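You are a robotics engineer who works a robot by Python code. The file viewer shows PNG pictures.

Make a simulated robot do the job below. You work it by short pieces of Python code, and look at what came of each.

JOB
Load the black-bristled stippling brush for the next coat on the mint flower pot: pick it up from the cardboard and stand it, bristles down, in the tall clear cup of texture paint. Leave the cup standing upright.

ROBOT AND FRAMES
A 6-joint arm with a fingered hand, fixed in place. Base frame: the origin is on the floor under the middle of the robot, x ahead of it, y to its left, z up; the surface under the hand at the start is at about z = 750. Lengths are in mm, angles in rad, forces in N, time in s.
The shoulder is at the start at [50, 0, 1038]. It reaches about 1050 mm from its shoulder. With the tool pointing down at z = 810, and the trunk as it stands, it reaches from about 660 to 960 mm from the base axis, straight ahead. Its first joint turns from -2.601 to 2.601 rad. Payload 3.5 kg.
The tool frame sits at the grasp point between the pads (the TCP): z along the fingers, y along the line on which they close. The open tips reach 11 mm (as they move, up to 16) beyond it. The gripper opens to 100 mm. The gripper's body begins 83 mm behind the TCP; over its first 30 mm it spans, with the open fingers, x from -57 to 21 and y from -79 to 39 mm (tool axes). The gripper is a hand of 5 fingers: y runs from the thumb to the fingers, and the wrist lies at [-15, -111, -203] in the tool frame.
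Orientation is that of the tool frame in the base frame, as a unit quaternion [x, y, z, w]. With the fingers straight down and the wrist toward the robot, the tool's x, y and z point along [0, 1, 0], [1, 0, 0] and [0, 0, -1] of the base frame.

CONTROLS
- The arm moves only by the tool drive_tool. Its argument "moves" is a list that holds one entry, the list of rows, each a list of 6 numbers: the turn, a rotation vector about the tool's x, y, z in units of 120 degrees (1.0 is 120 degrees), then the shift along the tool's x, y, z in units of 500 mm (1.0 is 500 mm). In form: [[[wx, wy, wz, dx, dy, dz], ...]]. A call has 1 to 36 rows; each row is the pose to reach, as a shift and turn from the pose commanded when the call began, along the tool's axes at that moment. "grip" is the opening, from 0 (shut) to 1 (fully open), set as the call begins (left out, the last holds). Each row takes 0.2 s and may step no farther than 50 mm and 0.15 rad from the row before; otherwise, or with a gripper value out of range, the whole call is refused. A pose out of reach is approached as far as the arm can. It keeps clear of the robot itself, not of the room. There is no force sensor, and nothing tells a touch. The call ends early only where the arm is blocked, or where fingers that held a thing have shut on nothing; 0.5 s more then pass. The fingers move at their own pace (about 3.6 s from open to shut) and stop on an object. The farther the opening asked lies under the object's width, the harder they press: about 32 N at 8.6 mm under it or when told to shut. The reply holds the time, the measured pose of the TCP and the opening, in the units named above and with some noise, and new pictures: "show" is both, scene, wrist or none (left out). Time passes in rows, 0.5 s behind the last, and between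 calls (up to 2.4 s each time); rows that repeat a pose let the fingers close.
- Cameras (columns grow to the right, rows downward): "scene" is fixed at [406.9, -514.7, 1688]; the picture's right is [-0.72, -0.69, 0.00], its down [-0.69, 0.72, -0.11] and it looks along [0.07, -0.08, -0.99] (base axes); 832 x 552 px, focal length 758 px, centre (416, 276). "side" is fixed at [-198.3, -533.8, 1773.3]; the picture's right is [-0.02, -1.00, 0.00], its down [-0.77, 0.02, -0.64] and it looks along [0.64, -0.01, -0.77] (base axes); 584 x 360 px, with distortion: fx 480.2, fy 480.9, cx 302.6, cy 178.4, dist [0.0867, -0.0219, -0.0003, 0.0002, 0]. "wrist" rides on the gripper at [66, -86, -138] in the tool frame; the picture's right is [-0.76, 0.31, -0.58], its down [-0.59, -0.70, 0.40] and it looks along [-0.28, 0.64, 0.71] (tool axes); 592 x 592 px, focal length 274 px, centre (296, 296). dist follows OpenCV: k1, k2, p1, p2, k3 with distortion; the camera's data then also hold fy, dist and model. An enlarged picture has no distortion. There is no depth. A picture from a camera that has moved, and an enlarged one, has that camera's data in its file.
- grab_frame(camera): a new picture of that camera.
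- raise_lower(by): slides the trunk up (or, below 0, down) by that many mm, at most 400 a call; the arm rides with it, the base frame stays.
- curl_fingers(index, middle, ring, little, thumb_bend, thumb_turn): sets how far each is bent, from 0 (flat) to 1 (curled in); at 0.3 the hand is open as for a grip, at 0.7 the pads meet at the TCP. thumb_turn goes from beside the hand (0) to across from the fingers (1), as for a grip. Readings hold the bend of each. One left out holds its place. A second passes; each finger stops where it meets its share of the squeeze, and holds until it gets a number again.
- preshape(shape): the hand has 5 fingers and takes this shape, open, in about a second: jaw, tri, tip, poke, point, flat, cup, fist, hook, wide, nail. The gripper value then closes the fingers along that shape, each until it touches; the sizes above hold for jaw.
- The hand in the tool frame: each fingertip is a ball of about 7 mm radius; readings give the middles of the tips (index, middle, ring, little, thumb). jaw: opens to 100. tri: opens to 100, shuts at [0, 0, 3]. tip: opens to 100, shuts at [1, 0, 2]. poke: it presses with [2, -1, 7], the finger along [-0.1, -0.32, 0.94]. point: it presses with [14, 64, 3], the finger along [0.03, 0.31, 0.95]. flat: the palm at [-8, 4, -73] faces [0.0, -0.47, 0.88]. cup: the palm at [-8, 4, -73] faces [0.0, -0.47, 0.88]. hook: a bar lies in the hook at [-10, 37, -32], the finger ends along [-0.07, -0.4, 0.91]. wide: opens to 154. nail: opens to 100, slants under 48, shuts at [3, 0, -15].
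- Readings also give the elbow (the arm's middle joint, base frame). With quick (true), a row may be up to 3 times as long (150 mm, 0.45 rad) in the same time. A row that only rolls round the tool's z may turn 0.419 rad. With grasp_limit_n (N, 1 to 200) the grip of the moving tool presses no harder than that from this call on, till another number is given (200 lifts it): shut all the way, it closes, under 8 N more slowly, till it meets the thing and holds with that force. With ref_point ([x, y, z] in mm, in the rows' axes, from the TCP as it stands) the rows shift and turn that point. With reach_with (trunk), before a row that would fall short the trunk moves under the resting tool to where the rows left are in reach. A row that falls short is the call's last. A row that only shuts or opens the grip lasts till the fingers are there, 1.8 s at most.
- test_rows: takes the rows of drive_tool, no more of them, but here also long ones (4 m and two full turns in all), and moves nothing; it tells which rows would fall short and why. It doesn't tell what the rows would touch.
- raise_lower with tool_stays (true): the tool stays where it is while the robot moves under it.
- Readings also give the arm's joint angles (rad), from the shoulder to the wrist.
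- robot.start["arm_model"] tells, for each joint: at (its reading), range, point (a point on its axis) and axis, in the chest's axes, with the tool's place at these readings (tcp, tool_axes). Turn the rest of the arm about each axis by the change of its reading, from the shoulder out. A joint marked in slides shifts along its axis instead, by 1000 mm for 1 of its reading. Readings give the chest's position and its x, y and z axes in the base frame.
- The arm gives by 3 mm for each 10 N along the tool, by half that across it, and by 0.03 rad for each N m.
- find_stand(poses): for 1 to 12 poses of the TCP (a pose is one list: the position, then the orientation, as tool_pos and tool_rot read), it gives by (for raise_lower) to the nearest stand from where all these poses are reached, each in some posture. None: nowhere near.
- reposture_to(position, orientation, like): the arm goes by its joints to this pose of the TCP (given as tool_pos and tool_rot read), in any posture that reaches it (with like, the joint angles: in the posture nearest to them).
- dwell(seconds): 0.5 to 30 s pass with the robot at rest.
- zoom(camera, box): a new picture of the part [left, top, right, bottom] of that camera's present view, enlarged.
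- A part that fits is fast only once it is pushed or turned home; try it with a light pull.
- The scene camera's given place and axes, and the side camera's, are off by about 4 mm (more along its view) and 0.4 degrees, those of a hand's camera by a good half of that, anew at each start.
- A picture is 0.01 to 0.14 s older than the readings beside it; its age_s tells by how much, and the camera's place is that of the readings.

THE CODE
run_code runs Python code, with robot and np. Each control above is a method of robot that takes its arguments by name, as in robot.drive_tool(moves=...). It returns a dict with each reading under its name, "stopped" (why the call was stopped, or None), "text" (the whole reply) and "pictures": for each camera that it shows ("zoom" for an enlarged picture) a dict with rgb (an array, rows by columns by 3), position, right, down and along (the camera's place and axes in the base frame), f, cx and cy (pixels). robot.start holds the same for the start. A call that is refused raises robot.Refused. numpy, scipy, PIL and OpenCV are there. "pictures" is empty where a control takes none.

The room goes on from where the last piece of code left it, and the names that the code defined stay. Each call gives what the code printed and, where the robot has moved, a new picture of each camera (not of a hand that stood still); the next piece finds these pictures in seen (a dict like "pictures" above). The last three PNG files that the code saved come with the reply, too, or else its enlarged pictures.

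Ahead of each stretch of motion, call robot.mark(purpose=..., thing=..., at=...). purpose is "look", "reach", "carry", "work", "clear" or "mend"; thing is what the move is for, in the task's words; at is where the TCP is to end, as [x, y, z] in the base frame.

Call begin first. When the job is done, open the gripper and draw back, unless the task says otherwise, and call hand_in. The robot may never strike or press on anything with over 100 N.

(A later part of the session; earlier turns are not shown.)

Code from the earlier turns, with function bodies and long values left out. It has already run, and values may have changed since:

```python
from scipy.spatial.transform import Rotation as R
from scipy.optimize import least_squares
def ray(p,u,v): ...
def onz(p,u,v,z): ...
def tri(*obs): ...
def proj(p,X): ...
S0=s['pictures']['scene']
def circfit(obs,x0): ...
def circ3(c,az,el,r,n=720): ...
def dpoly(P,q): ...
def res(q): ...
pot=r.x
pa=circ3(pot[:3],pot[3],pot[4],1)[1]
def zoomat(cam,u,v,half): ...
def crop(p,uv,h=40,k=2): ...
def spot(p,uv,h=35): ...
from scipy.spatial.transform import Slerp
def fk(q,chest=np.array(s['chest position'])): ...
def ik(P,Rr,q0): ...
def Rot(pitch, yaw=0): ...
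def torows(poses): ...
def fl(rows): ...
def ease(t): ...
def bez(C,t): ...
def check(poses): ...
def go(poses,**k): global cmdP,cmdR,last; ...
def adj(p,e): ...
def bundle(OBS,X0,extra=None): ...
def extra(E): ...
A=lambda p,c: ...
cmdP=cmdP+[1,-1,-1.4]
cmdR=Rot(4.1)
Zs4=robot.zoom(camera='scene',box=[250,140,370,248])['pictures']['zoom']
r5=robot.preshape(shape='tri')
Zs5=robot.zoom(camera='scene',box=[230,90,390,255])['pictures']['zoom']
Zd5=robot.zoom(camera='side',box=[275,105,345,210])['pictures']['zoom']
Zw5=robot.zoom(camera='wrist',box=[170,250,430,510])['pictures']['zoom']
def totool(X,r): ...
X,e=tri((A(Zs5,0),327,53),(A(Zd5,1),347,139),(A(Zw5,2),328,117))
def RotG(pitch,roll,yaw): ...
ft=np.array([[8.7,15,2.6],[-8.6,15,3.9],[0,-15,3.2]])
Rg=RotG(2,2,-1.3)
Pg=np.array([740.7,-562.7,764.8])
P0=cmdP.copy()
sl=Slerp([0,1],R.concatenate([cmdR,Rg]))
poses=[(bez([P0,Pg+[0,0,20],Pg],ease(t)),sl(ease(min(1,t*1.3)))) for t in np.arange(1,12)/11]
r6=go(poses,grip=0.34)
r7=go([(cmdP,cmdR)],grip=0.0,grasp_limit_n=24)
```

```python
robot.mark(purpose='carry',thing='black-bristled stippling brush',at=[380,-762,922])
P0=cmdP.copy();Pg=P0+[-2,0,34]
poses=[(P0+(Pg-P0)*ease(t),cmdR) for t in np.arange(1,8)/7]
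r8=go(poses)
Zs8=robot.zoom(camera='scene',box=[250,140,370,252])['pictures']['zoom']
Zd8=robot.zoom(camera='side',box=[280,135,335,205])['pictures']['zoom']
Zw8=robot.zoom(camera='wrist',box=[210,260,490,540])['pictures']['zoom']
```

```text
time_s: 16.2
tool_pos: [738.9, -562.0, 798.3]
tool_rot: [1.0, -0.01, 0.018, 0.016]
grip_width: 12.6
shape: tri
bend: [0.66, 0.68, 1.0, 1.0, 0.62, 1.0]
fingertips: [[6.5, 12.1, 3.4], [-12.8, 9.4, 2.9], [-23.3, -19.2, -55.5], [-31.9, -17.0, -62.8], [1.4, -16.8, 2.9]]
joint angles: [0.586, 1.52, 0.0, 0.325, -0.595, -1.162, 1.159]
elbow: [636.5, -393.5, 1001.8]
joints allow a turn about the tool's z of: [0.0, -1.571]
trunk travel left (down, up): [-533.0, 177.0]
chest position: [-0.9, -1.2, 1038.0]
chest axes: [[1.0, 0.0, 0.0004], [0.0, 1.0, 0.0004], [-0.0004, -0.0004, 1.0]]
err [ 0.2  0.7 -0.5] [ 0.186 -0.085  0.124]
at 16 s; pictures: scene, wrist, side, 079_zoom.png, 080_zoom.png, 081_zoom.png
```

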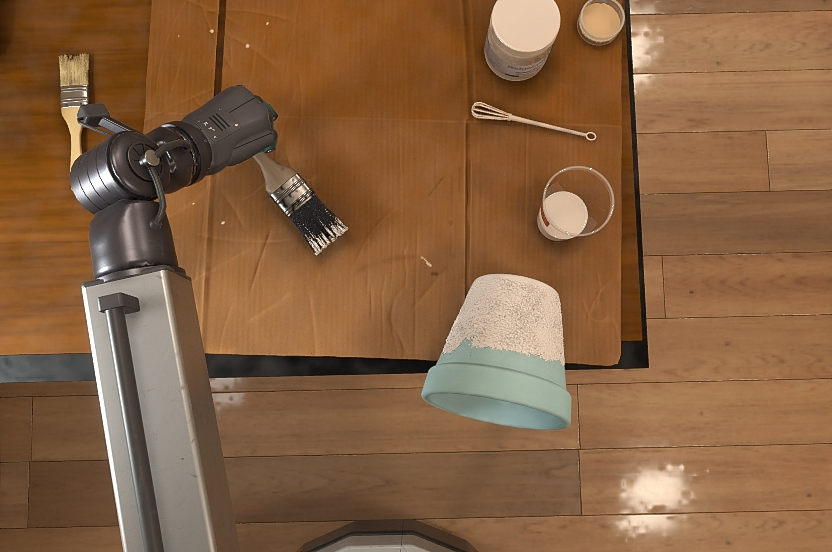

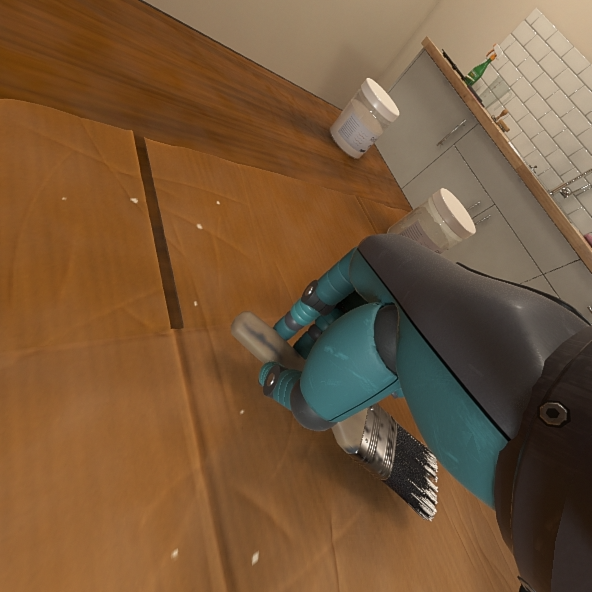

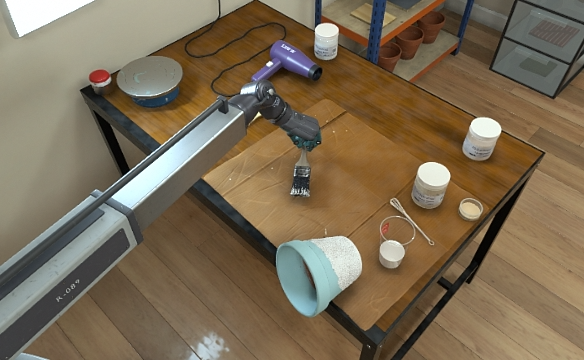

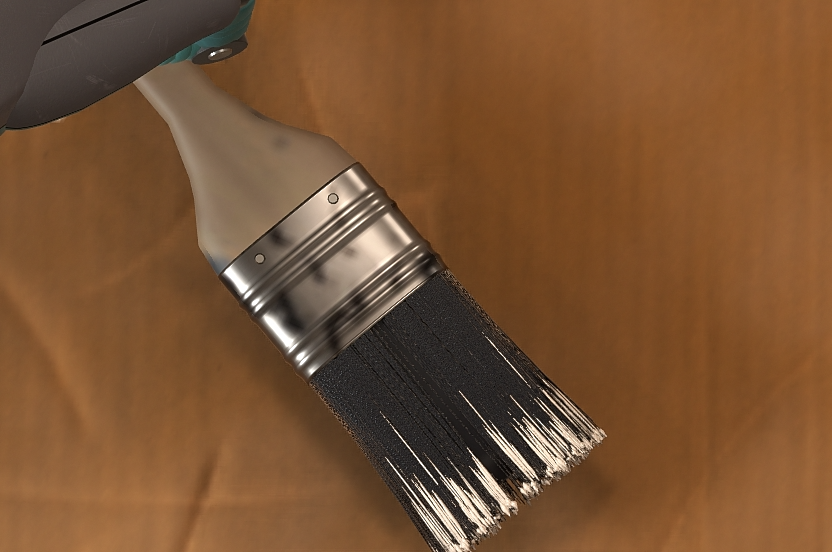

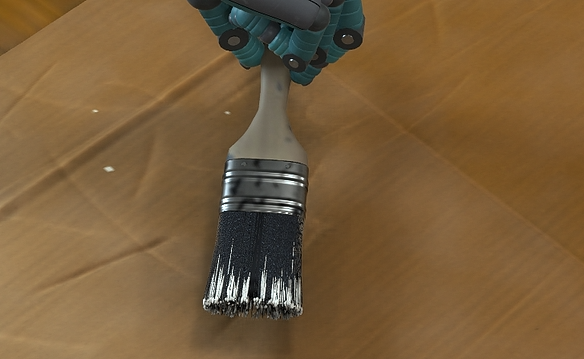

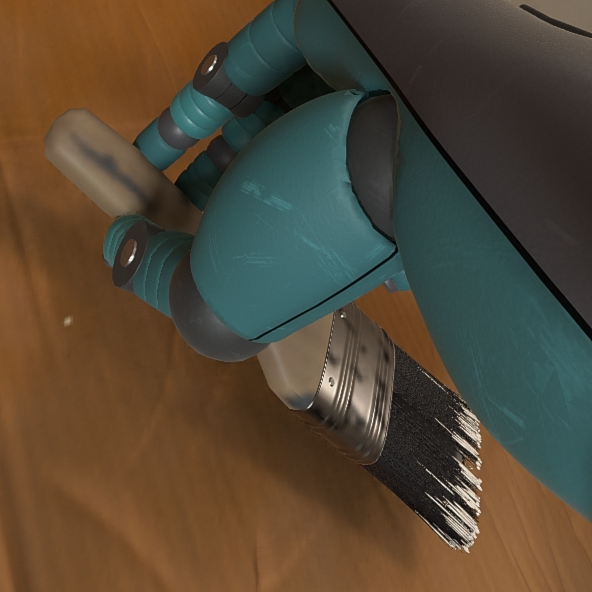

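```python
BM=dict(rL=(86,11.55,8.4),rR=(86,-11.55,8.4),mk=(186.6,1.4,6.8),tL=(0.3,24.6,5.5),tR=(0.3,-24.6,5.5))
def brushfit(obs,X0,R0):
    def f(x):
        Rr=R.from_rotvec(x[3:])*R0;r=[]
        for n,p,u,v in obs:
            o,d=ray(p,u,v);r+=list(np.cross(x[:3]+Rr.apply(BM[n])-o,d))
        return r
    r=least_squares(f,np.r_[X0,0,0,0]);print('res',np.linalg.norm(r.fun.reshape(-1,3),axis=1))
    return r.x[:3],R.from_rotvec(r.x[3:])*R0
a,b,c=A(Zs8,0),A(Zd8,1),A(Zw8,2)
Xb,Rb=brushfit([('rL',a,260,258.5),('rR',a,333,198.5),('rL',b,243,165),('rR',b,288,167),('rL',c,332,382),('rR',c,343,316),('mk',c,107,158),('tR',a,605,435),('tL',c,468,551),('tL',b,204,303),('tR',b,301,308)],[574,-550,790],R.identity())
def inhand(Xb,Rb,r):
    Rt=R.from_quat(r['tool_rot']);print('tip',Xb,'axes',Rb.as_matrix().T)
    print('in tool',totool(Xb,r),(Rt.inv()*Rb).as_matrix().T)
    print('tips in brush',Rb.inv().apply(np.array(r['tool_pos'])+Rt.apply(r['fingertips'])-Xb))
    return totool(Xb,r),Rt.inv()*Rb
Tb,Rtb=inhand(Xb,Rb,r8)
```

```text
res [0.417 0.146 0.177 0.543 0.849 0.658 0.498 0.269 0.672 0.321 0.179]
tip [ 574.313 -543.326  779.777] axes [[ 0.99  -0.098  0.097]
 [ 0.101  0.995 -0.026]
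 [-0.093  0.036  0.995]]
in tool [-165.483  -15.862   12.029] [[ 0.995  0.081 -0.058]
 [ 0.081 -0.997 -0.002]
 [-0.058 -0.003 -0.998]]
tips in brush [[173.891 -13.937  -1.422]
 [154.497 -12.806   0.203]
 [145.12   14.972  59.187]
 [137.164  12.099  66.967]
 [166.507  14.457  -0.552]]
at 16 s; pictures: none, as the robot has not moved
```

```python
cup=np.array([395.4,-756.2]);rimz=880.4
def Rbrush(lean,phi=20):
    h=-np.array([np.cos(np.radians(phi)),np.sin(np.radians(phi)),0]);l=np.radians(lean)
    u=np.cos(l)*np.array([0,0,1])+np.sin(l)*h;w=np.cos(l)*h-np.sin(l)*np.array([0,0,1])
    return R.from_matrix(np.array([u,np.cross(w,u),w]).T)
def toolpose(X,Rb_):
    Rt=Rb_*Rtb.inv();return np.array(X)-Rt.apply(Tb),Rt
potpts=np.vstack([circ3(pot[:3]-pa*pot[6]*t,pot[3],pot[4],83+(52-83)*max(0,t-.2)/.8,90)[0] for t in np.linspace(0,1,12)])+[-1.6,2.8,1]
def segd(P,a,b):
    d=b-a;t=np.clip((P-a)@d/(d@d),0,1);return np.linalg.norm(a+t[:,None]*d-P,axis=1).min()
def clear(poses,q):
    for p,r in poses:
        q=ik(p,r,q);_,_,pts=fk(q);tip=p+r.apply(Tb)
        print(np.round(p),np.round(tip),np.round(q[[3,4,5,6]],2),'pot: arm',round(segd(potpts,pts[1],pts[5])),'hand',round(segd(potpts,pts[5],p+r.apply([-15,15,-50]))),'brush',round(segd(potpts,p,tip)))
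Pe,Re=toolpose([*cup,905],Rbrush(2))
sl=Slerp([0,1],R.concatenate([cmdR,Re]));N=26
poses=[(bez([cmdP,cmdP+[-20,0,130],Pe+[150,110,15],Pe],ease(t)),sl(ease(min(1,t*1.15)))) for t in np.arange(1,N+1)/N]
print(check(poses));clear(poses+[toolpose([*cup,z],Rbrush(l)) for z,l in((850,4),(800,6),(757,8))],r8['joint angles'])
print(robot.test_rows(moves=fl(torows(poses+[toolpose([*cup,757],Rbrush(8))])))['text'])
```

```text
(np.float64(32.21487229713027), 0.10408367607601293)
[ 738. -563.  800.] [ 574. -544.  781.] [ 0.32 -0.59 -1.16  1.16] pot: arm 275 hand 307 brush 172
[ 738. -563.  805.] [ 574. -545.  782.] [ 0.32 -0.58 -1.14  1.16] pot: arm 274 hand 305 brush 171
[ 736. -563.  813.] [ 573. -547.  783.] [ 0.31 -0.55 -1.11  1.15] pot: arm 273 hand 303 brush 169
[ 733. -564.  824.] [ 571. -550.  785.] [ 0.3  -0.51 -1.07  1.14] pot: arm 270 hand 299 brush 167
[ 729. -565.  837.] [ 570. -553.  789.] [ 0.29 -0.45 -1.03  1.12] pot: arm 266 hand 294 brush 164
[ 722. -567.  853.] [ 567. -558.  793.] [ 0.27 -0.39 -0.97  1.09] pot: arm 260 hand 288 brush 160
[ 714. -571.  870.] [ 564. -564.  797.] [ 0.26 -0.3  -0.92  1.05] pot: arm 253 hand 280 brush 155
[ 703. -575.  889.] [ 560. -571.  803.] [ 0.24 -0.2  -0.86  1.  ] pot: arm 244 hand 272 brush 149
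[ 689. -582.  909.] [ 555. -579.  810.] [ 0.22 -0.07 -0.81  0.92] pot: arm 233 hand 259 brush 142
[ 673. -589.  929.] [ 549. -588.  818.] [ 0.21  0.08 -0.76  0.82] pot: arm 222 hand 243 brush 134
[ 655. -598.  950.] [ 542. -599.  827.] [ 0.2   0.25 -0.73  0.71] pot: arm 209 hand 227 brush 125
[ 635. -609.  970.] [ 535. -610.  837.] [ 0.19  0.45 -0.71  0.58] pot: arm 197 hand 212 brush 117
[ 612. -621.  990.] [ 526. -623.  847.] [ 0.18  0.64 -0.71  0.44] pot: arm 186 hand 199 brush 110
[ 589. -634. 1007.] [ 517. -635.  857.] [ 0.18  0.83 -0.74  0.32] pot: arm 177 hand 189 brush 103
[ 565. -647. 1023.] [ 507. -649.  867.] [ 0.18  1.   -0.77  0.21] pot: arm 171 hand 182 brush 99
[ 540. -662. 1037.] [ 496. -662.  876.] [ 0.19  1.15 -0.82  0.12] pot: arm 167 hand 179 brush 95
[ 516. -676. 1049.] [ 484. -676.  885.] [ 0.19  1.28 -0.87  0.05] pot: arm 166 hand 180 brush 94
[ 493. -691. 1058.] [ 473. -689.  892.] [ 0.2   1.38 -0.92  0.01] pot: arm 167 hand 184 brush 94
[ 471. -705. 1064.] [ 460. -702.  898.] [ 0.21  1.47 -0.97 -0.03] pot: arm 169 hand 190 brush 95
[ 451. -718. 1069.] [ 448. -714.  902.] [ 0.22  1.53 -1.01 -0.05] pot: arm 173 hand 197 brush 97
[ 433. -730. 1071.] [ 436. -725.  905.] [ 0.23  1.57 -1.05 -0.06] pot: arm 178 hand 205 brush 99
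[ 418. -741. 1072.] [ 424. -736.  906.] [ 0.24  1.59 -1.08 -0.07] pot: arm 184 hand 214 brush 101
[ 405. -749. 1072.] [ 412. -744.  906.] [ 0.25  1.6  -1.1  -0.07] pot: arm 190 hand 222 brush 103
[ 396. -756. 1072.] [ 403. -751.  906.] [ 0.25  1.6  -1.11 -0.07] pot: arm 195 hand 228 brush 105
[ 390. -760. 1072.] [ 397. -755.  905.] [ 0.25  1.6  -1.12 -0.07] pot: arm 197 hand 232 brush 106
[ 389. -761. 1071.] [ 395. -756.  905.] [ 0.25  1.6  -1.12 -0.07] pot: arm 198 hand 233 brush 107
[ 383. -763. 1016.] [ 395. -756.  850.] [ 0.26  1.67 -1.14 -0.16] pot: arm 164 hand 193 brush 92
[ 378. -765.  965.] [ 395. -756.  800.] [ 0.26  1.73 -1.15 -0.23] pot: arm 138 hand 159 brush 92
[ 372. -767.  922.] [ 395. -756.  757.] [ 0.27  1.79 -1.18 -0.29] pot: arm 122 hand 135 brush 93
every row is in reach
fingertips at the last pose, as now bent (base frame): [[379.0, -777.0, 930.0], [380.0, -776.0, 910.0], [317.0, -769.0, 893.0], [311.0, -774.0, 884.0], [370.0, -750.0, 922.0]]
at 16 s; pictures: scene, wrist, side
```

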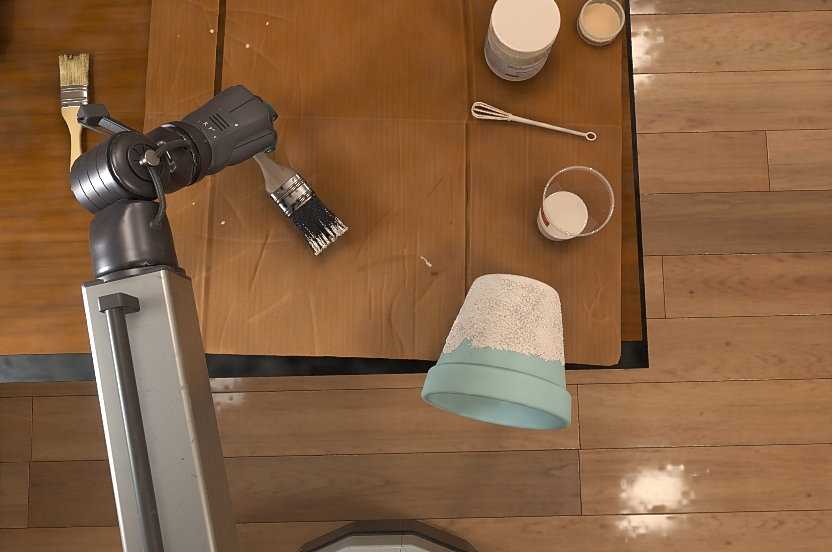

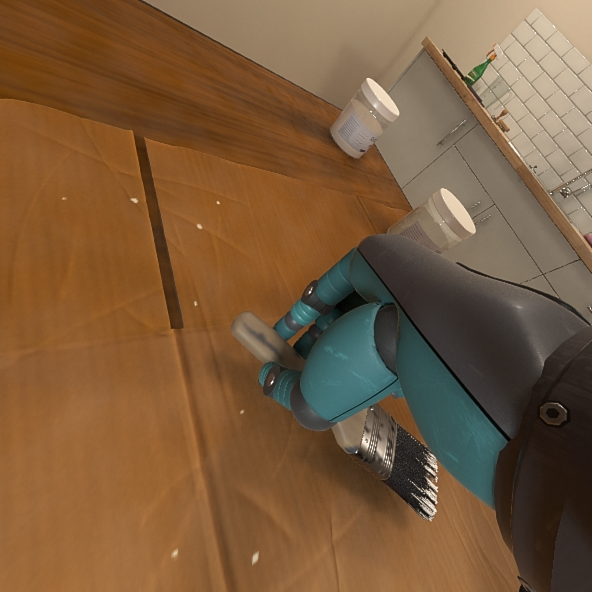

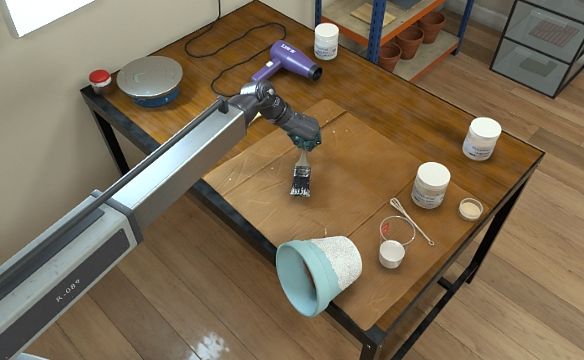

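```python
r9=go(poses)
Zs9=robot.zoom(camera='scene',box=[510,110,690,260])['pictures']['zoom']
Zd9=robot.zoom(camera='side',box=[360,160,450,280])['pictures']['zoom']
Zw9=robot.zoom(camera='wrist',box=[210,270,530,590])['pictures']['zoom']
```

```text
time_s: 19.4
tool_pos: [589.0, -634.1, 1005.1]
tool_rot: [0.859, 0.104, 0.498, -0.061]
grip_width: 0.1
shape: tri
bend: [0.7, 0.71, 0.94, 0.96, 0.7, 1.0]
fingertips: [[8.9, 8.5, 1.8], [-8.7, 4.6, 4.0], [-24.1, -17.0, -39.9], [-33.2, -16.0, -49.2], [0.8, -4.6, 3.2]]
joint angles: [1.037, 1.655, 0.0, 0.183, 0.813, -0.737, 0.328]
elbow: [333.6, -483.6, 1088.5]
joints allow a turn about the tool's z of: [1.745, -1.92]
trunk travel left (down, up): [-533.0, 177.0]
chest position: [-1.6, 0.0, 1037.8]
chest axes: [[1.0, 0.0002, 0.0013], [-0.0002, 1.0, 0.0008], [-0.0013, -0.0008, 1.0]]
stopped in row 15: the held thing left the tool; the commanded pose is now the measured one
err [200.482 127.154 -66.357] [-3.865 28.575 -7.146]
at 19 s; pictures: scene, wrist, side, 086_zoom.png, 087_zoom.png, 088_zoom.png
```

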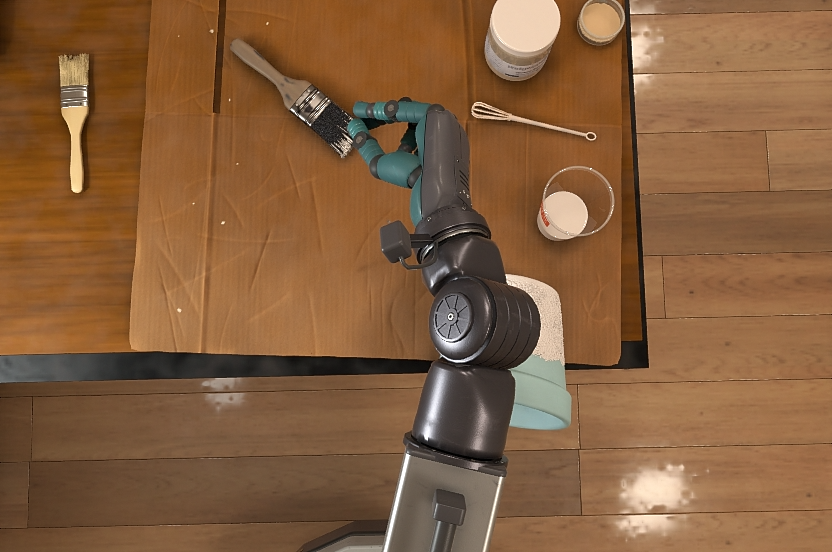

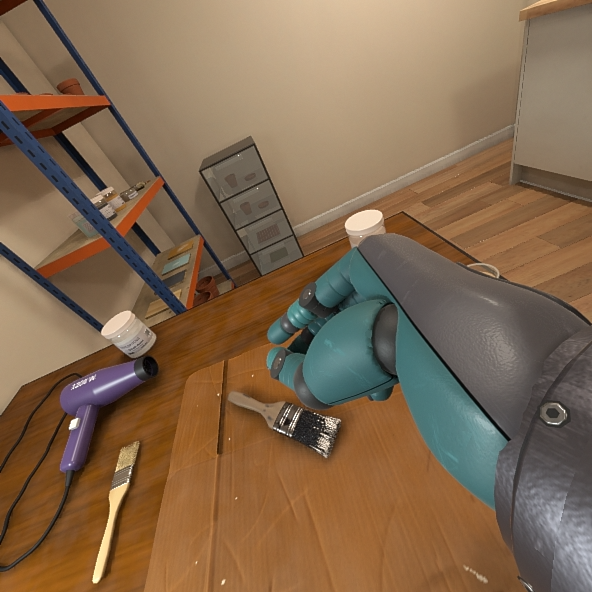

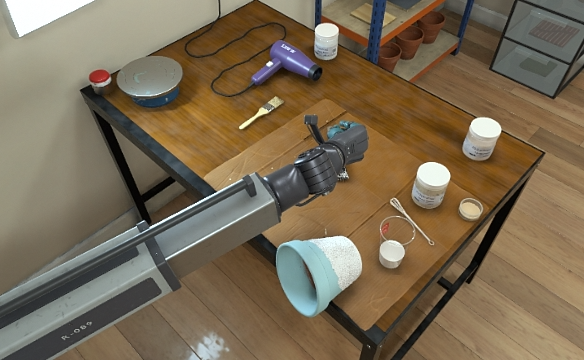

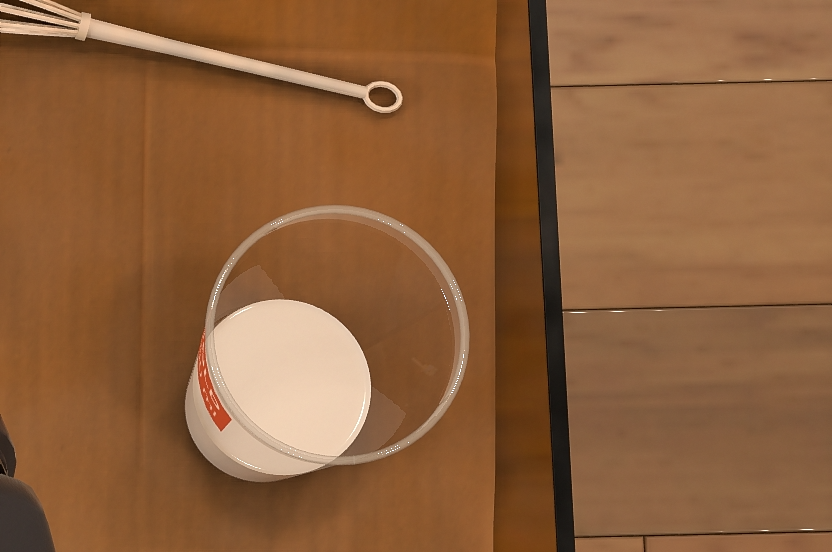

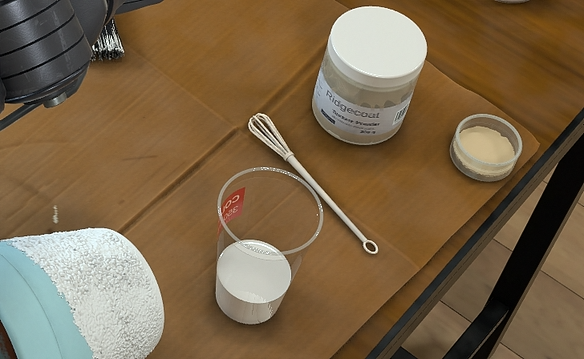

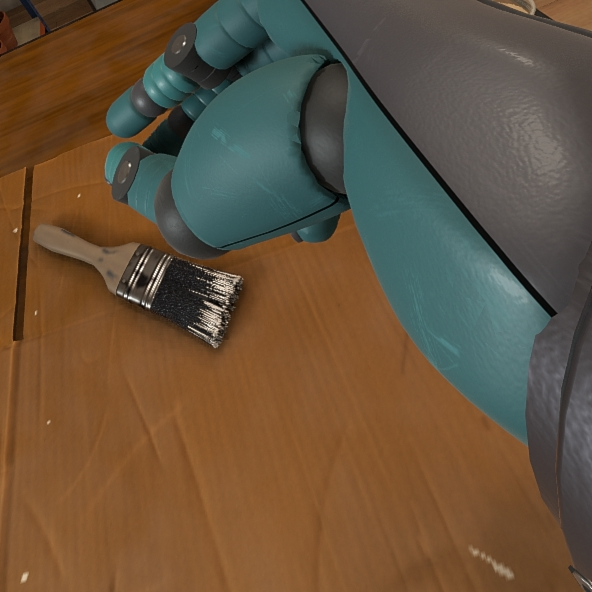

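```python
cmdP=np.array(r9['tool_pos']);cmdR=R.from_quat(r9['tool_rot'])
Zs10=robot.zoom(camera='scene',box=[215,28,375,168])['pictures']['zoom']
Zw10=robot.zoom(camera='wrist',box=[220,360,350,490])['pictures']['zoom']
Zs10b=robot.zoom(camera='scene',box=[220,30,320,122])['pictures']['zoom']
print(onz(A(S0,0),232,42,763),onz(A(S0,0),345,159,763),onz(A(S0,0),300,98,763))
```

```text
[ 848.84 -638.07  763.  ] [ 639.585 -628.721  763.   ] [ 735.177 -645.65   763.   ]
at 19 s; pictures: 090_zoom.png, 091_zoom.png, 092_zoom.png
```

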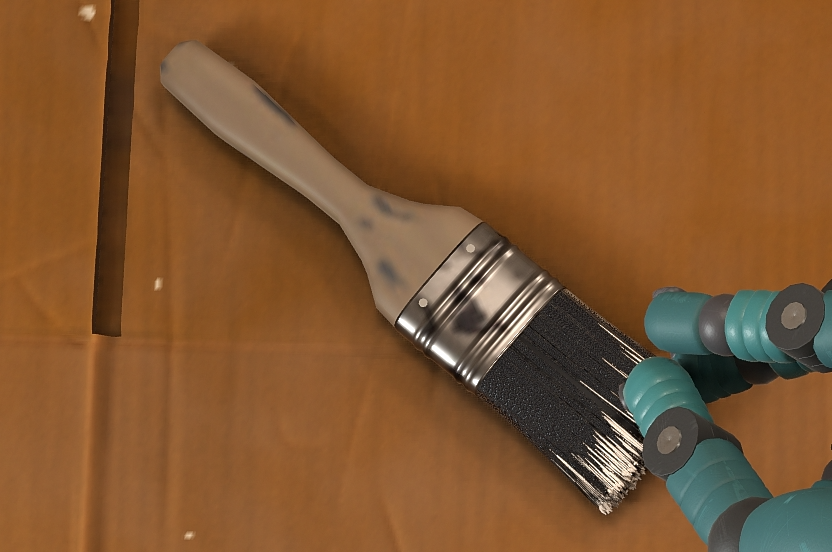

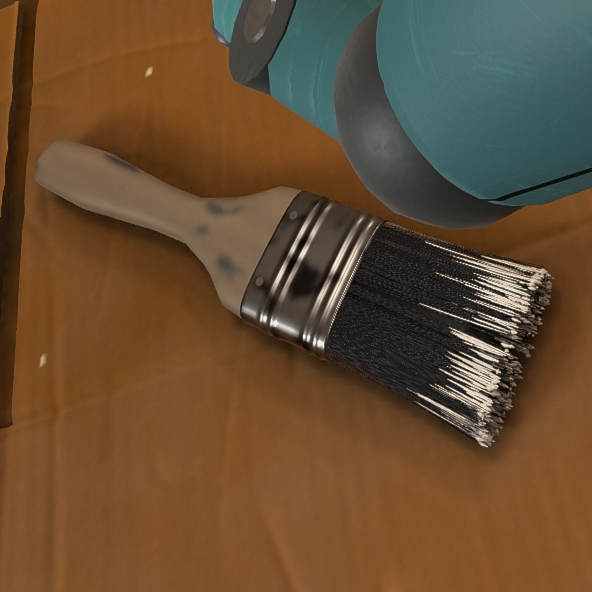

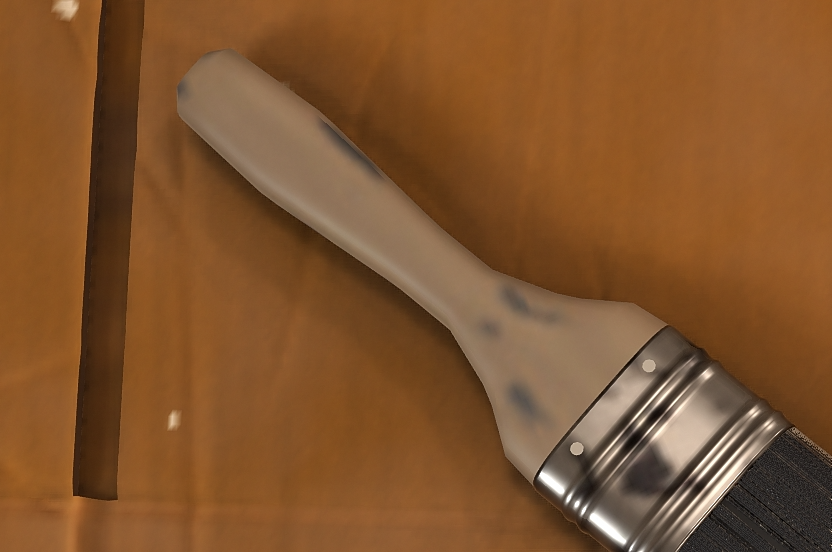

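```python
a=A(Zs10b,0)
rl=onz(a,577,448.5,771.5);rr=onz(a,649,365.5,771.5);print(rl,rr,tri((a,577,448.5),(A(Zw10,2),259,282)),tri((a,649,365.5),(A(Zw10,2),293,215)))
w1,w2,n1,n2=[onz(a,u,v,763) for u,v in((262,193),(323,115),(452,331),(494,270))];print(w1,w2,n1,n2)
rm=(rl+rr)/2;d=(w1+w2)/2-rm;yawb=np.degrees(np.arctan2(d[1],d[0]));print('yaw',yawb)
ub=np.array([np.cos(np.radians(yawb)),np.sin(np.radians(yawb)),0]);tipb=rm-86*ub;tipb[2]=763.1;print(tipb)
print('edge',onz(A(S0,0),131,349,754),onz(A(S0,0),420,360,754),onz(A(S0,0),615,365,754))
ft=np.array([[8,28,4.4],[-8.9,28,4.2],[0.3,-29,3.5]])
for pt,ro in((10,3),(12,3),(13,3),(14,3),(12,4),(14,4),(15,3)):
    Rr=RotG(pt,ro,yawb);P=tipb+73*ub+[0,0,4];print(pt,ro,P,ik(P,Rr,r8['joint angles']),Rr.apply(ft)[:,2])
for tp,yw in(([555,-590,767],22),([545,-600,767],22)):
    u2=np.array([np.cos(np.radians(yw)),np.sin(np.radians(yw)),0])
    print(ik(tp+73*u2,RotG(14,3,yw),r8['joint angles']),ik(tp+158*u2,RotG(0,2,yw),r8['joint angles']),proj(A(S0,0),np.array([tp,tp+205*u2])))
```

```text
[ 728.909 -635.561  771.5  ] [ 730.603 -658.525  771.5  ] (array([ 730.658, -635.956,  766.599]), [0.3, 0.3]) (array([ 732.248, -659.189,  766.892]), [0.1, 0.1])
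[ 818.785 -630.194  763.   ] [ 821.578 -651.124  763.   ] [ 768.716 -636.595  763.   ] [ 771.685 -652.081  763.   ]
yaw 4.038348439151971
[ 643.969 -653.1    763.1  ]
edge [ 664.923 -278.314  754.   ] [ 400.028 -513.564  754.   ] [ 223.799 -674.003  754.   ]
10 3 [ 716.788 -647.959  767.1  ] [ 0.716  1.473  0.     0.331 -0.472 -0.897  1.028] [-1.475 -4.208 -4.908]
12 3 [ 716.788 -647.959  767.1  ] [ 0.722  1.47   0.     0.326 -0.45  -0.868  1.031] [-1.172 -4.485 -4.874]
13 3 [ 716.788 -647.959  767.1  ] [ 0.725  1.468  0.     0.324 -0.439 -0.853  1.033] [-1.019 -4.621 -4.856]
14 3 [ 716.788 -647.959  767.1  ] [ 0.728  1.466  0.     0.322 -0.428 -0.838  1.034] [-0.865 -4.754 -4.837]
12 4 [ 716.788 -647.959  767.1  ] [ 0.719  1.467  0.     0.324 -0.471 -0.856  1.045] [-0.681 -3.991 -5.376]
14 4 [ 716.788 -647.959  767.1  ] [ 0.725  1.463  0.     0.32  -0.45  -0.826  1.048] [-0.375 -4.26  -5.338]
15 3 [ 716.788 -647.959  767.1  ] [ 0.731  1.465  0.     0.32  -0.417 -0.823  1.036] [-0.711 -4.886 -4.816]
[ 0.79   1.446  0.     0.191 -0.106 -0.717  0.527] [ 0.622  1.473  0.     0.254 -0.436 -0.92   0.733] [[371.911 227.052]
 [218.654 166.465]]
[ 0.811  1.446  0.     0.192 -0.084 -0.715  0.495] [ 0.641  1.472  0.     0.252 -0.425 -0.912  0.711] [[383.422 226.807]
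 [230.069 166.224]]
at 19 s; pictures: none, as the robot has not moved
```

```python
import re,ast
def sync(r):
    # commanded pose, read back through test_rows (no motion)
    global cmdP,cmdR
    F=np.array(r['fingertips']);S=[];D=[]
    for d in([0,0,0],[150.3,0,0],[-150.3,0,0],[0,150.3,0],[0,-150.3,0],[0,0,-150.3]):
        t=robot.test_rows(moves=fl([[0,0,0,*(np.array(d)/500)]]))['text']
        m=re.search(r'base frame\): (\[\[.*\]\])',t)
        if m:S.append(F+d);D.append(np.array(ast.literal_eval(m.group(1))))
    S=np.vstack(S);D=np.vstack(D);Rr,e=R.align_vectors(D-D.mean(0),S-S.mean(0))
    P=D.mean(0)-Rr.apply(S.mean(0));print('sync',P-cmdP,np.degrees((Rr*cmdR.inv()).as_rotvec()),e)
    if e<6:cmdP,cmdR=P,Rr
sync(r9)
Rg=RotG(11.5,2.5,yawb);Pg=tipb+73*ub;Pg[2]=768.2
sl=Slerp([0,1],R.concatenate([cmdR,Rg]));N=18
poses=[(bez([cmdP,Pg+[-25,0,150],Pg+[0,0,60],Pg],ease(t)),sl(ease(min(1,t*1.3)))) for t in np.arange(1,N+1)/N]
print(check(poses));clear(poses[::3]+poses[-1:],r9['joint angles'])
t=robot.test_rows(moves=fl(torows(poses)))['text'];print(t)
if 'every row is in reach' in t:
    robot.mark(purpose='mend',thing='black-bristled stippling brush',at=[float(x) for x in np.round(Pg)])
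    r10=go(poses,grip=0.58)
    print(np.array(r10['tool_pos'])+R.from_quat(r10['tool_rot']).apply(r10['fingertips']))
    Za10=robot.zoom(camera='wrist',box=[190,270,350,430])['pictures']['zoom']
    Zb10=robot.zoom(camera='side',box=[300,120,375,190])['pictures']['zoom']
```

```text
sync [1.68  0.793 1.136] [-0.1    0.027 -0.11 ] 2.9125411149649825
(np.float64(24.336765670046198), 0.09370135843167036)
[ 593. -634. 1004.] [ 518. -636.  855.] [ 0.18  0.79 -0.73  0.34] pot: arm 179 hand 191 brush 104
[ 625. -638.  973.] [ 528. -642.  838.] [ 0.21  0.52 -0.72  0.49] pot: arm 186 hand 207 brush 110
[ 669. -644.  918.] [ 540. -647.  812.] [ 0.25  0.1  -0.76  0.73] pot: arm 199 hand 238 brush 121
[ 700. -647.  857.] [ 549. -648.  787.] [ 0.29 -0.25 -0.86  0.91] pot: arm 209 hand 258 brush 132
[ 714. -648.  805.] [ 554. -645.  758.] [ 0.32 -0.42 -0.92  0.99] pot: arm 209 hand 268 brush 142
[ 717. -648.  774.] [ 556. -645.  729.] [ 0.33 -0.44 -0.89  1.02] pot: arm 198 hand 265 brush 154
[ 717. -648.  768.] [ 556. -645.  723.] [ 0.33 -0.45 -0.88  1.02] pot: arm 196 hand 263 brush 156
every row is in reach
fingertips at the last pose, as now bent (base frame): [[726.0, -656.0, 768.0], [709.0, -653.0, 763.0], [684.0, -632.0, 802.0], [673.0, -633.0, 809.0], [718.0, -643.0, 765.0]]
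time_s: 23.3
tool_pos: [715.2, -648.7, 768.0]
tool_rot: [0.994, 0.037, 0.102, 0.017]
grip_width: 56.1
shape: tri
bend: [0.47, 0.47, 0.94, 0.96, 0.48, 1.0]
fingertips: [[9.2, 35.7, 4.0], [-9.2, 36.0, 4.3], [-23.6, -17.3, -41.2], [-33.2, -16.0, -49.2], [0.6, -36.0, 3.3]]
joint angles: [0.724, 1.473, 0.0, 0.328, -0.442, -0.881, 1.021]
elbow: [577.9, -464.2, 970.2]
joints allow a turn about the tool's z of: [0.0, -1.047]
trunk travel left (down, up): [-533.0, 177.0]
chest position: [-0.1, -0.4, 1037.8]
chest axes: [[1.0, 0.0, 0.0007], [0.0, 1.0, 0.0005], [-0.0007, -0.0005, 1.0]]
err [-1.588 -0.741 -0.2  ] [ 0.14  -0.125 -0.011]
[[ 727.501 -683.678  767.415]
 [ 709.617 -685.402  763.426]
 [ 682.538 -632.194  802.848]
 [ 671.623 -634.019  808.797]
 [ 713.936 -612.86   763.403]]
at 23 s; pictures: scene, wrist, side, 101_zoom.png, 102_zoom.png
```

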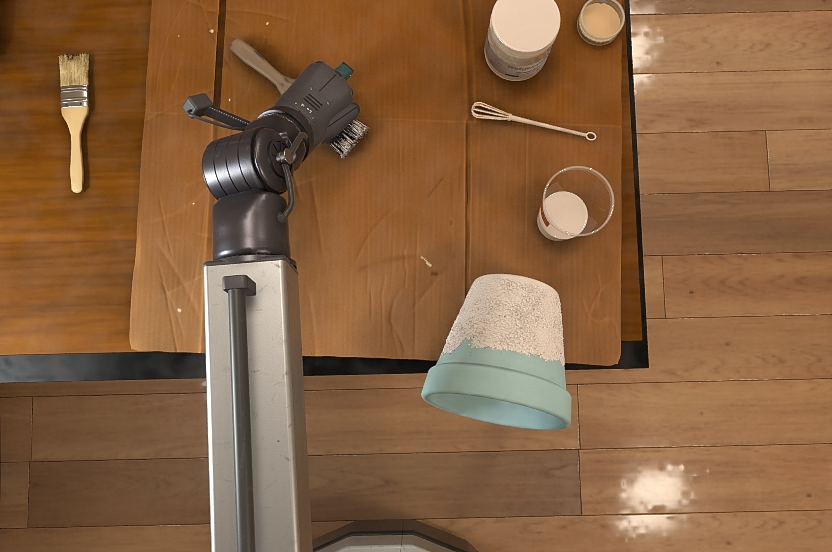

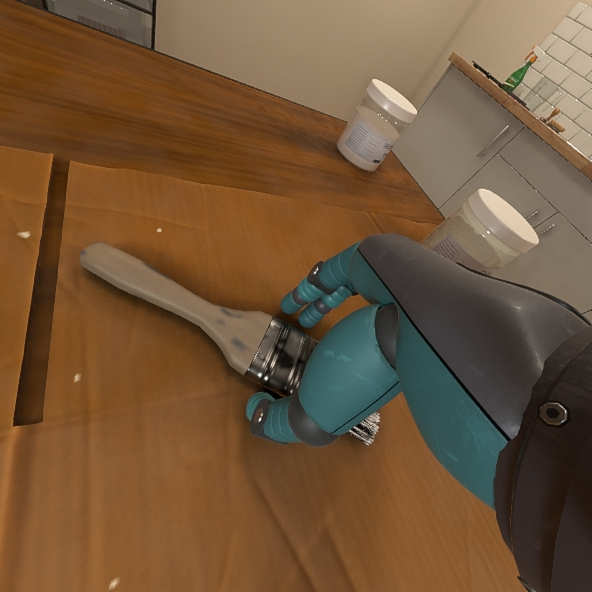

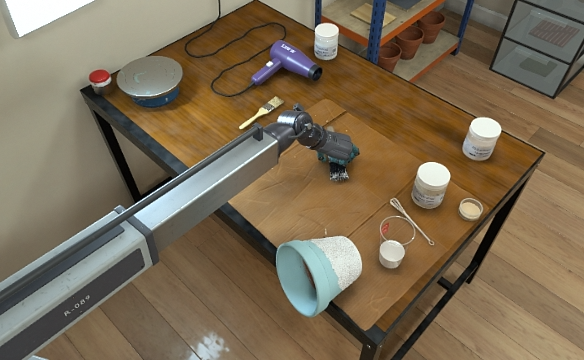

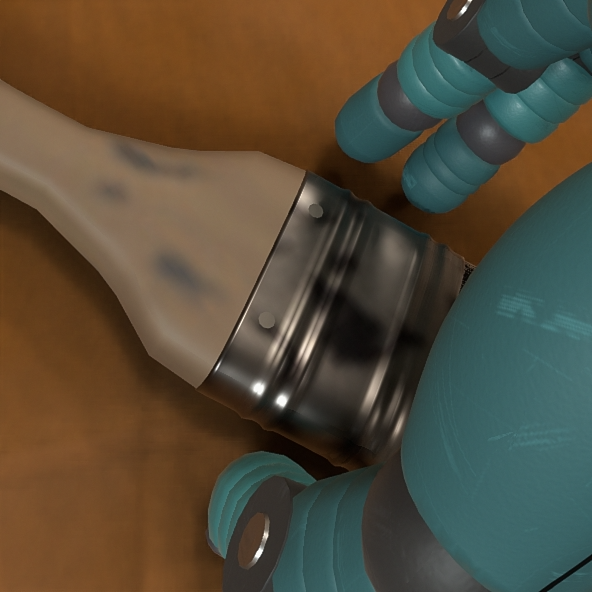

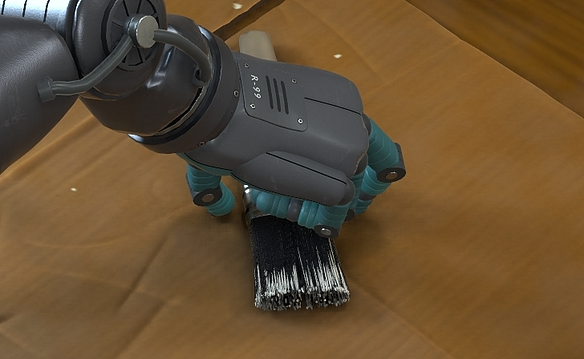

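```python
r11=go([(cmdP,cmdR)],grip=0.0,grasp_limit_n=8)
print(np.array(r11['tool_pos'])+R.from_quat(r11['tool_rot']).apply(r11['fingertips']))
Za11=robot.zoom(camera='wrist',box=[190,270,350,430])['pictures']['zoom']
Zb11=robot.zoom(camera='side',box=[300,120,375,190])['pictures']['zoom']
```

```text
time_s: 25.6
tool_pos: [716.5, -648.0, 768.1]
tool_rot: [0.994, 0.037, 0.102, 0.017]
grip_width: 39.6
shape: tri
bend: [0.55, 0.55, 1.0, 1.0, 0.54, 1.0]
fingertips: [[8.3, 25.5, 4.1], [-7.9, 25.9, 4.2], [-23.2, -20.1, -51.7], [-31.6, -18.2, -61.0], [0.3, -31.0, 3.7]]
joint angles: [0.723, 1.473, 0.0, 0.328, -0.443, -0.881, 1.025]
elbow: [578.8, -465.0, 969.5]
joints allow a turn about the tool's z of: [0.0, -1.222]
trunk travel left (down, up): [-533.0, 177.0]
chest position: [0.0, -0.5, 1037.7]
chest axes: [[1.0, -0.0001, 0.0006], [0.0001, 1.0, 0.0006], [-0.0006, -0.0006, 1.0]]
err [-0.288 -0.041 -0.1  ] [ 0.14  -0.125 -0.011]
[[ 727.228 -672.884  766.814]
 [ 711.458 -674.533  763.469]
 [ 681.89  -628.397  813.189]
 [ 671.924 -630.693  820.676]
 [ 715.375 -617.177  763.258]]
at 26 s; pictures: scene, wrist, side, 105_zoom.png, 106_zoom.png
```

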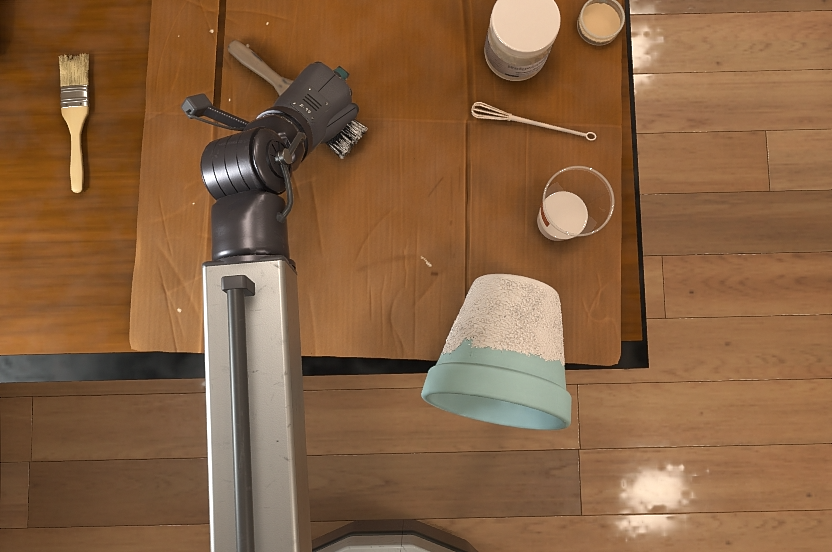

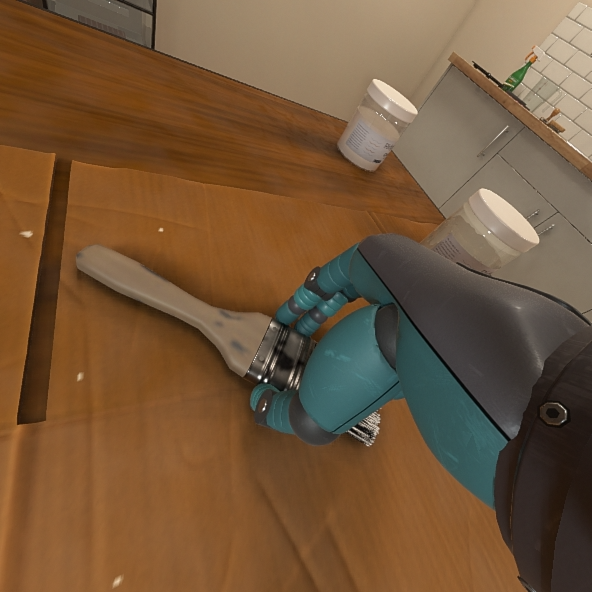

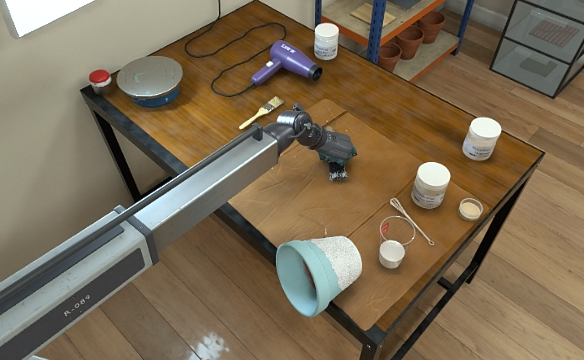

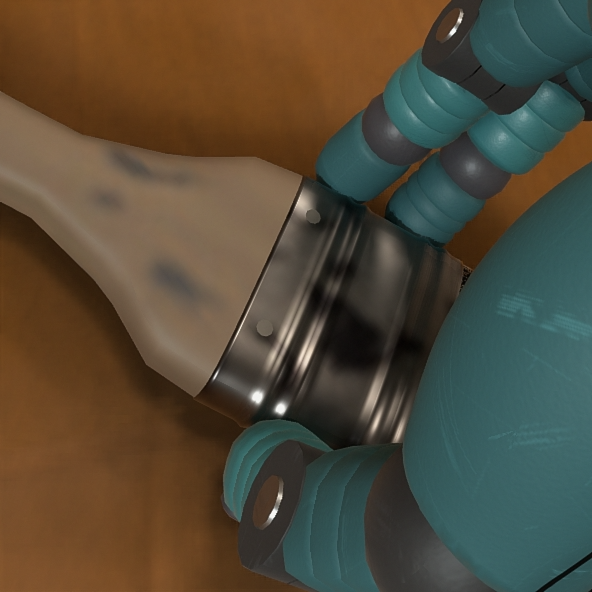

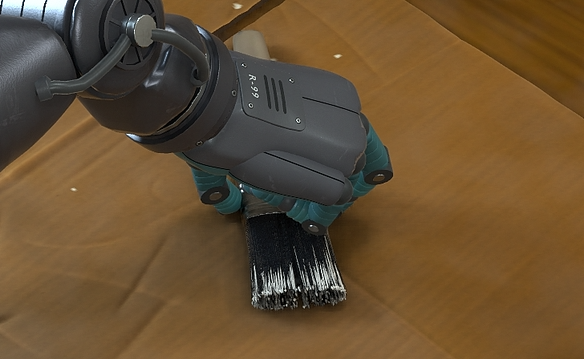

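```python
yw=22;u2=np.array([np.cos(np.radians(yw)),np.sin(np.radians(yw)),0])
Pg=np.array([552,-595,768.4])+73*u2;Rg=RotG(11.5,2.5,yw);sl=Slerp([0,1],R.concatenate([cmdR,Rg]));N=16
P0=cmdP.copy();up=np.array([0,0,16])
poses=[(bez([P0,P0+up,Pg+up,Pg],t),sl(ease(t))) for t in [0.5*x+0.5*ease(x) for x in np.arange(1,N+1)/N]]
print(check(poses));clear(poses[-1:],r11['joint angles'])
robot.mark(purpose='mend',thing='black-bristled stippling brush',at=[float(x) for x in np.round(Pg)])
r12=go(poses)
print(np.array(r12['tool_pos'])+R.from_quat(r12['tool_rot']).apply(r12['fingertips']))
Za12=robot.zoom(camera='wrist',box=[190,270,350,430])['pictures']['zoom']
Zb12=robot.zoom(camera='side',box=[270,145,350,220])['pictures']['zoom']
Zs12=robot.zoom(camera='scene',box=[205,130,395,265])['pictures']['zoom']
```

```text
(np.float64(14.60472599090121), 0.036326127845765985)
[ 620. -568.  768.] [ 466. -615.  723.] [ 0.2  -0.15 -0.75  0.53] pot: arm 158 hand 170 brush 77
time_s: 29.1
tool_pos: [620.5, -567.1, 769.3]
tool_rot: [0.976, 0.189, 0.104, 0.004]
grip_width: 39.7
shape: tri
bend: [0.55, 0.56, 1.0, 1.0, 0.54, 1.0]
fingertips: [[7.8, 25.1, 3.7], [-9.2, 25.1, 4.3], [-22.5, -18.3, -55.0], [-32.1, -16.6, -63.2], [1.0, -31.5, 3.1]]
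joint angles: [0.787, 1.454, 0.0, 0.197, -0.152, -0.749, 0.539]
elbow: [454.6, -408.8, 970.0]
joints allow a turn about the tool's z of: [1.571, -1.92]
trunk travel left (down, up): [-533.0, 177.0]
chest position: [-0.2, -0.4, 1037.7]
chest axes: [[1.0, 0.0, 0.0008], [0.0, 1.0, 0.0005], [-0.0008, -0.0005, 1.0]]
err [0.816 0.554 0.9  ] [-0.134 -0.213 -0.35 ]
[[ 637.578 -587.401  768.437]
 [ 622.284 -593.674  764.422]
 [ 582.096 -560.17   817.707]
 [ 572.338 -565.56   823.873]
 [ 610.436 -537.386  764.983]]
at 29 s; pictures: scene, wrist, side, 109_zoom.png, 110_zoom.png, 111_zoom.png
```

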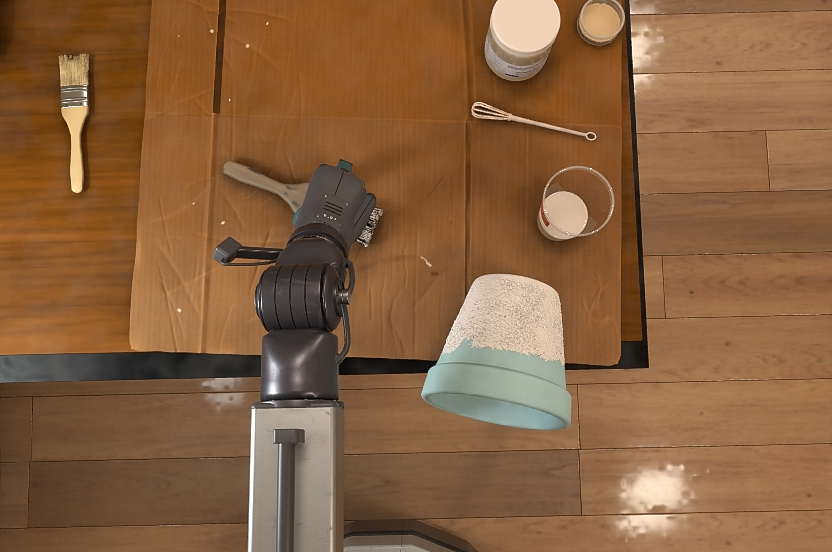

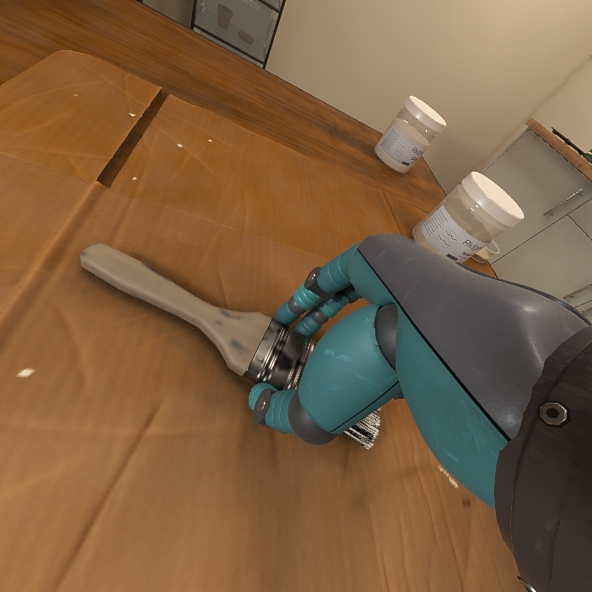

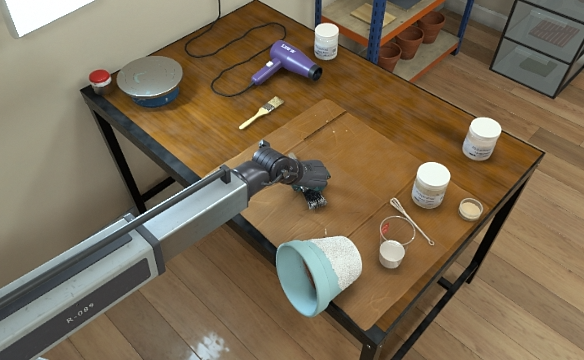

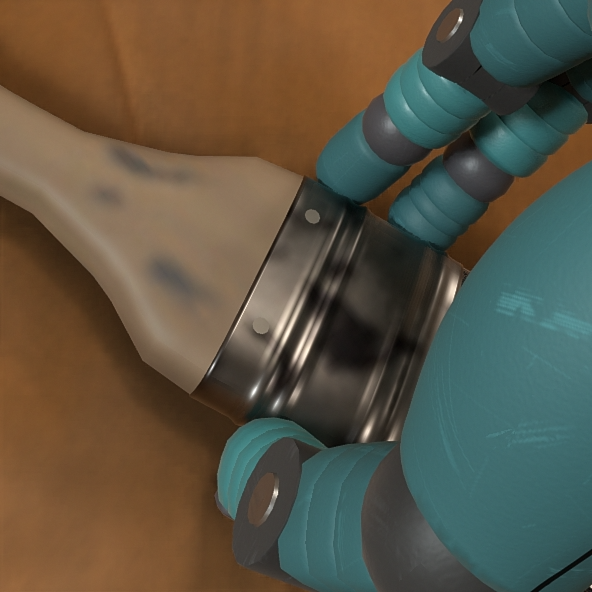

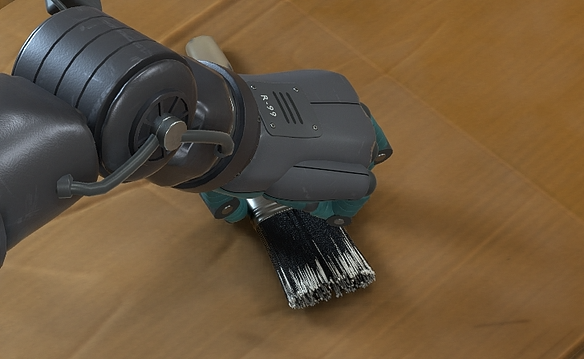

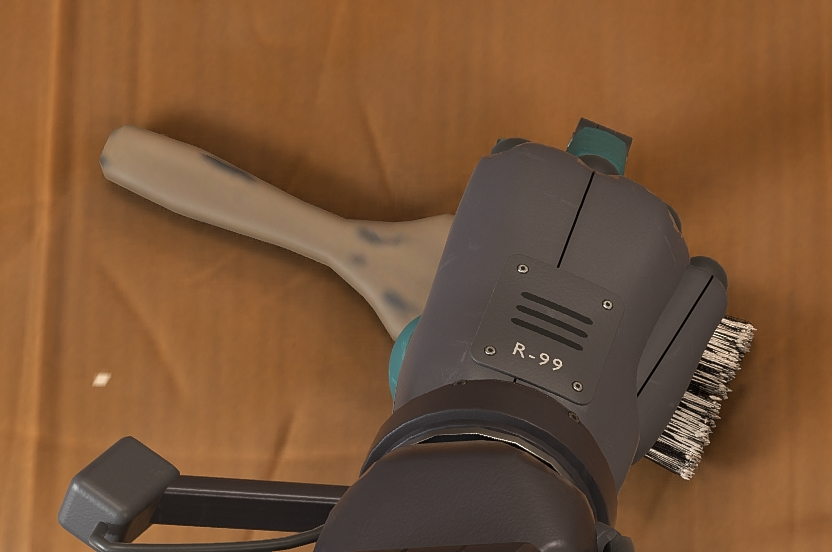

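```python
a=A(Zs12,0)
w1,w2,n1,n2=[onz(a,u,v,763.5) for u,v in((180,214),(205,150),(331,267),(348,220))];print(w1,w2,n1,n2)
P0=cmdP.copy();Pg=np.array([552,-595,792.])+140*u2;Rg=RotG(3,1,yw);sl=Slerp([0,1],R.concatenate([cmdR,Rg]));N=8
poses=[(P0,cmdR)]*3+[(bez([P0,P0+[0,0,32],Pg],ease(t)),sl(ease(t))) for t in np.arange(1,N+1)/N]
robot.mark(purpose='mend',thing='black-bristled stippling brush',at=[700,-535,767])
r13=go(poses,grip=0.56)
Zw13=robot.zoom(camera='wrist',box=[140,250,450,560])['pictures']['zoom']
Zs13=robot.zoom(camera='scene',box=[205,130,395,265])['pictures']['zoom']
```

```text
[ 710.836 -519.319  763.5  ] [ 719.408 -538.571  763.5  ] [ 666.196 -539.425  763.5  ] [ 672.702 -553.275  763.5  ]
time_s: 32.5
tool_pos: [682.5, -541.7, 792.2]
tool_rot: [0.981, 0.191, 0.027, 0.004]
grip_width: 56.9
shape: tri
bend: [0.47, 0.48, 0.94, 0.96, 0.47, 1.0]
fingertips: [[8.6, 35.3, 4.0], [-8.1, 35.7, 3.7], [-24.5, -16.6, -40.9], [-33.1, -16.5, -49.2], [-1.2, -37.2, 2.7]]
joint angles: [0.667, 1.506, 0.0, 0.241, -0.344, -0.922, 0.665]
elbow: [537.5, -383.3, 998.7]
joints allow a turn about the tool's z of: [1.047, -1.745]
trunk travel left (down, up): [-533.0, 177.0]
chest position: [0.0, -0.3, 1037.7]
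chest axes: [[1.0, 0.0, 0.0006], [0.0, 1.0, 0.0004], [-0.0006, -0.0004, 1.0]]
err [0.694 0.855 0.2  ] [-0.057  0.03   0.008]
at 33 s; pictures: scene, wrist, side, 114_zoom.png, 115_zoom.png
```

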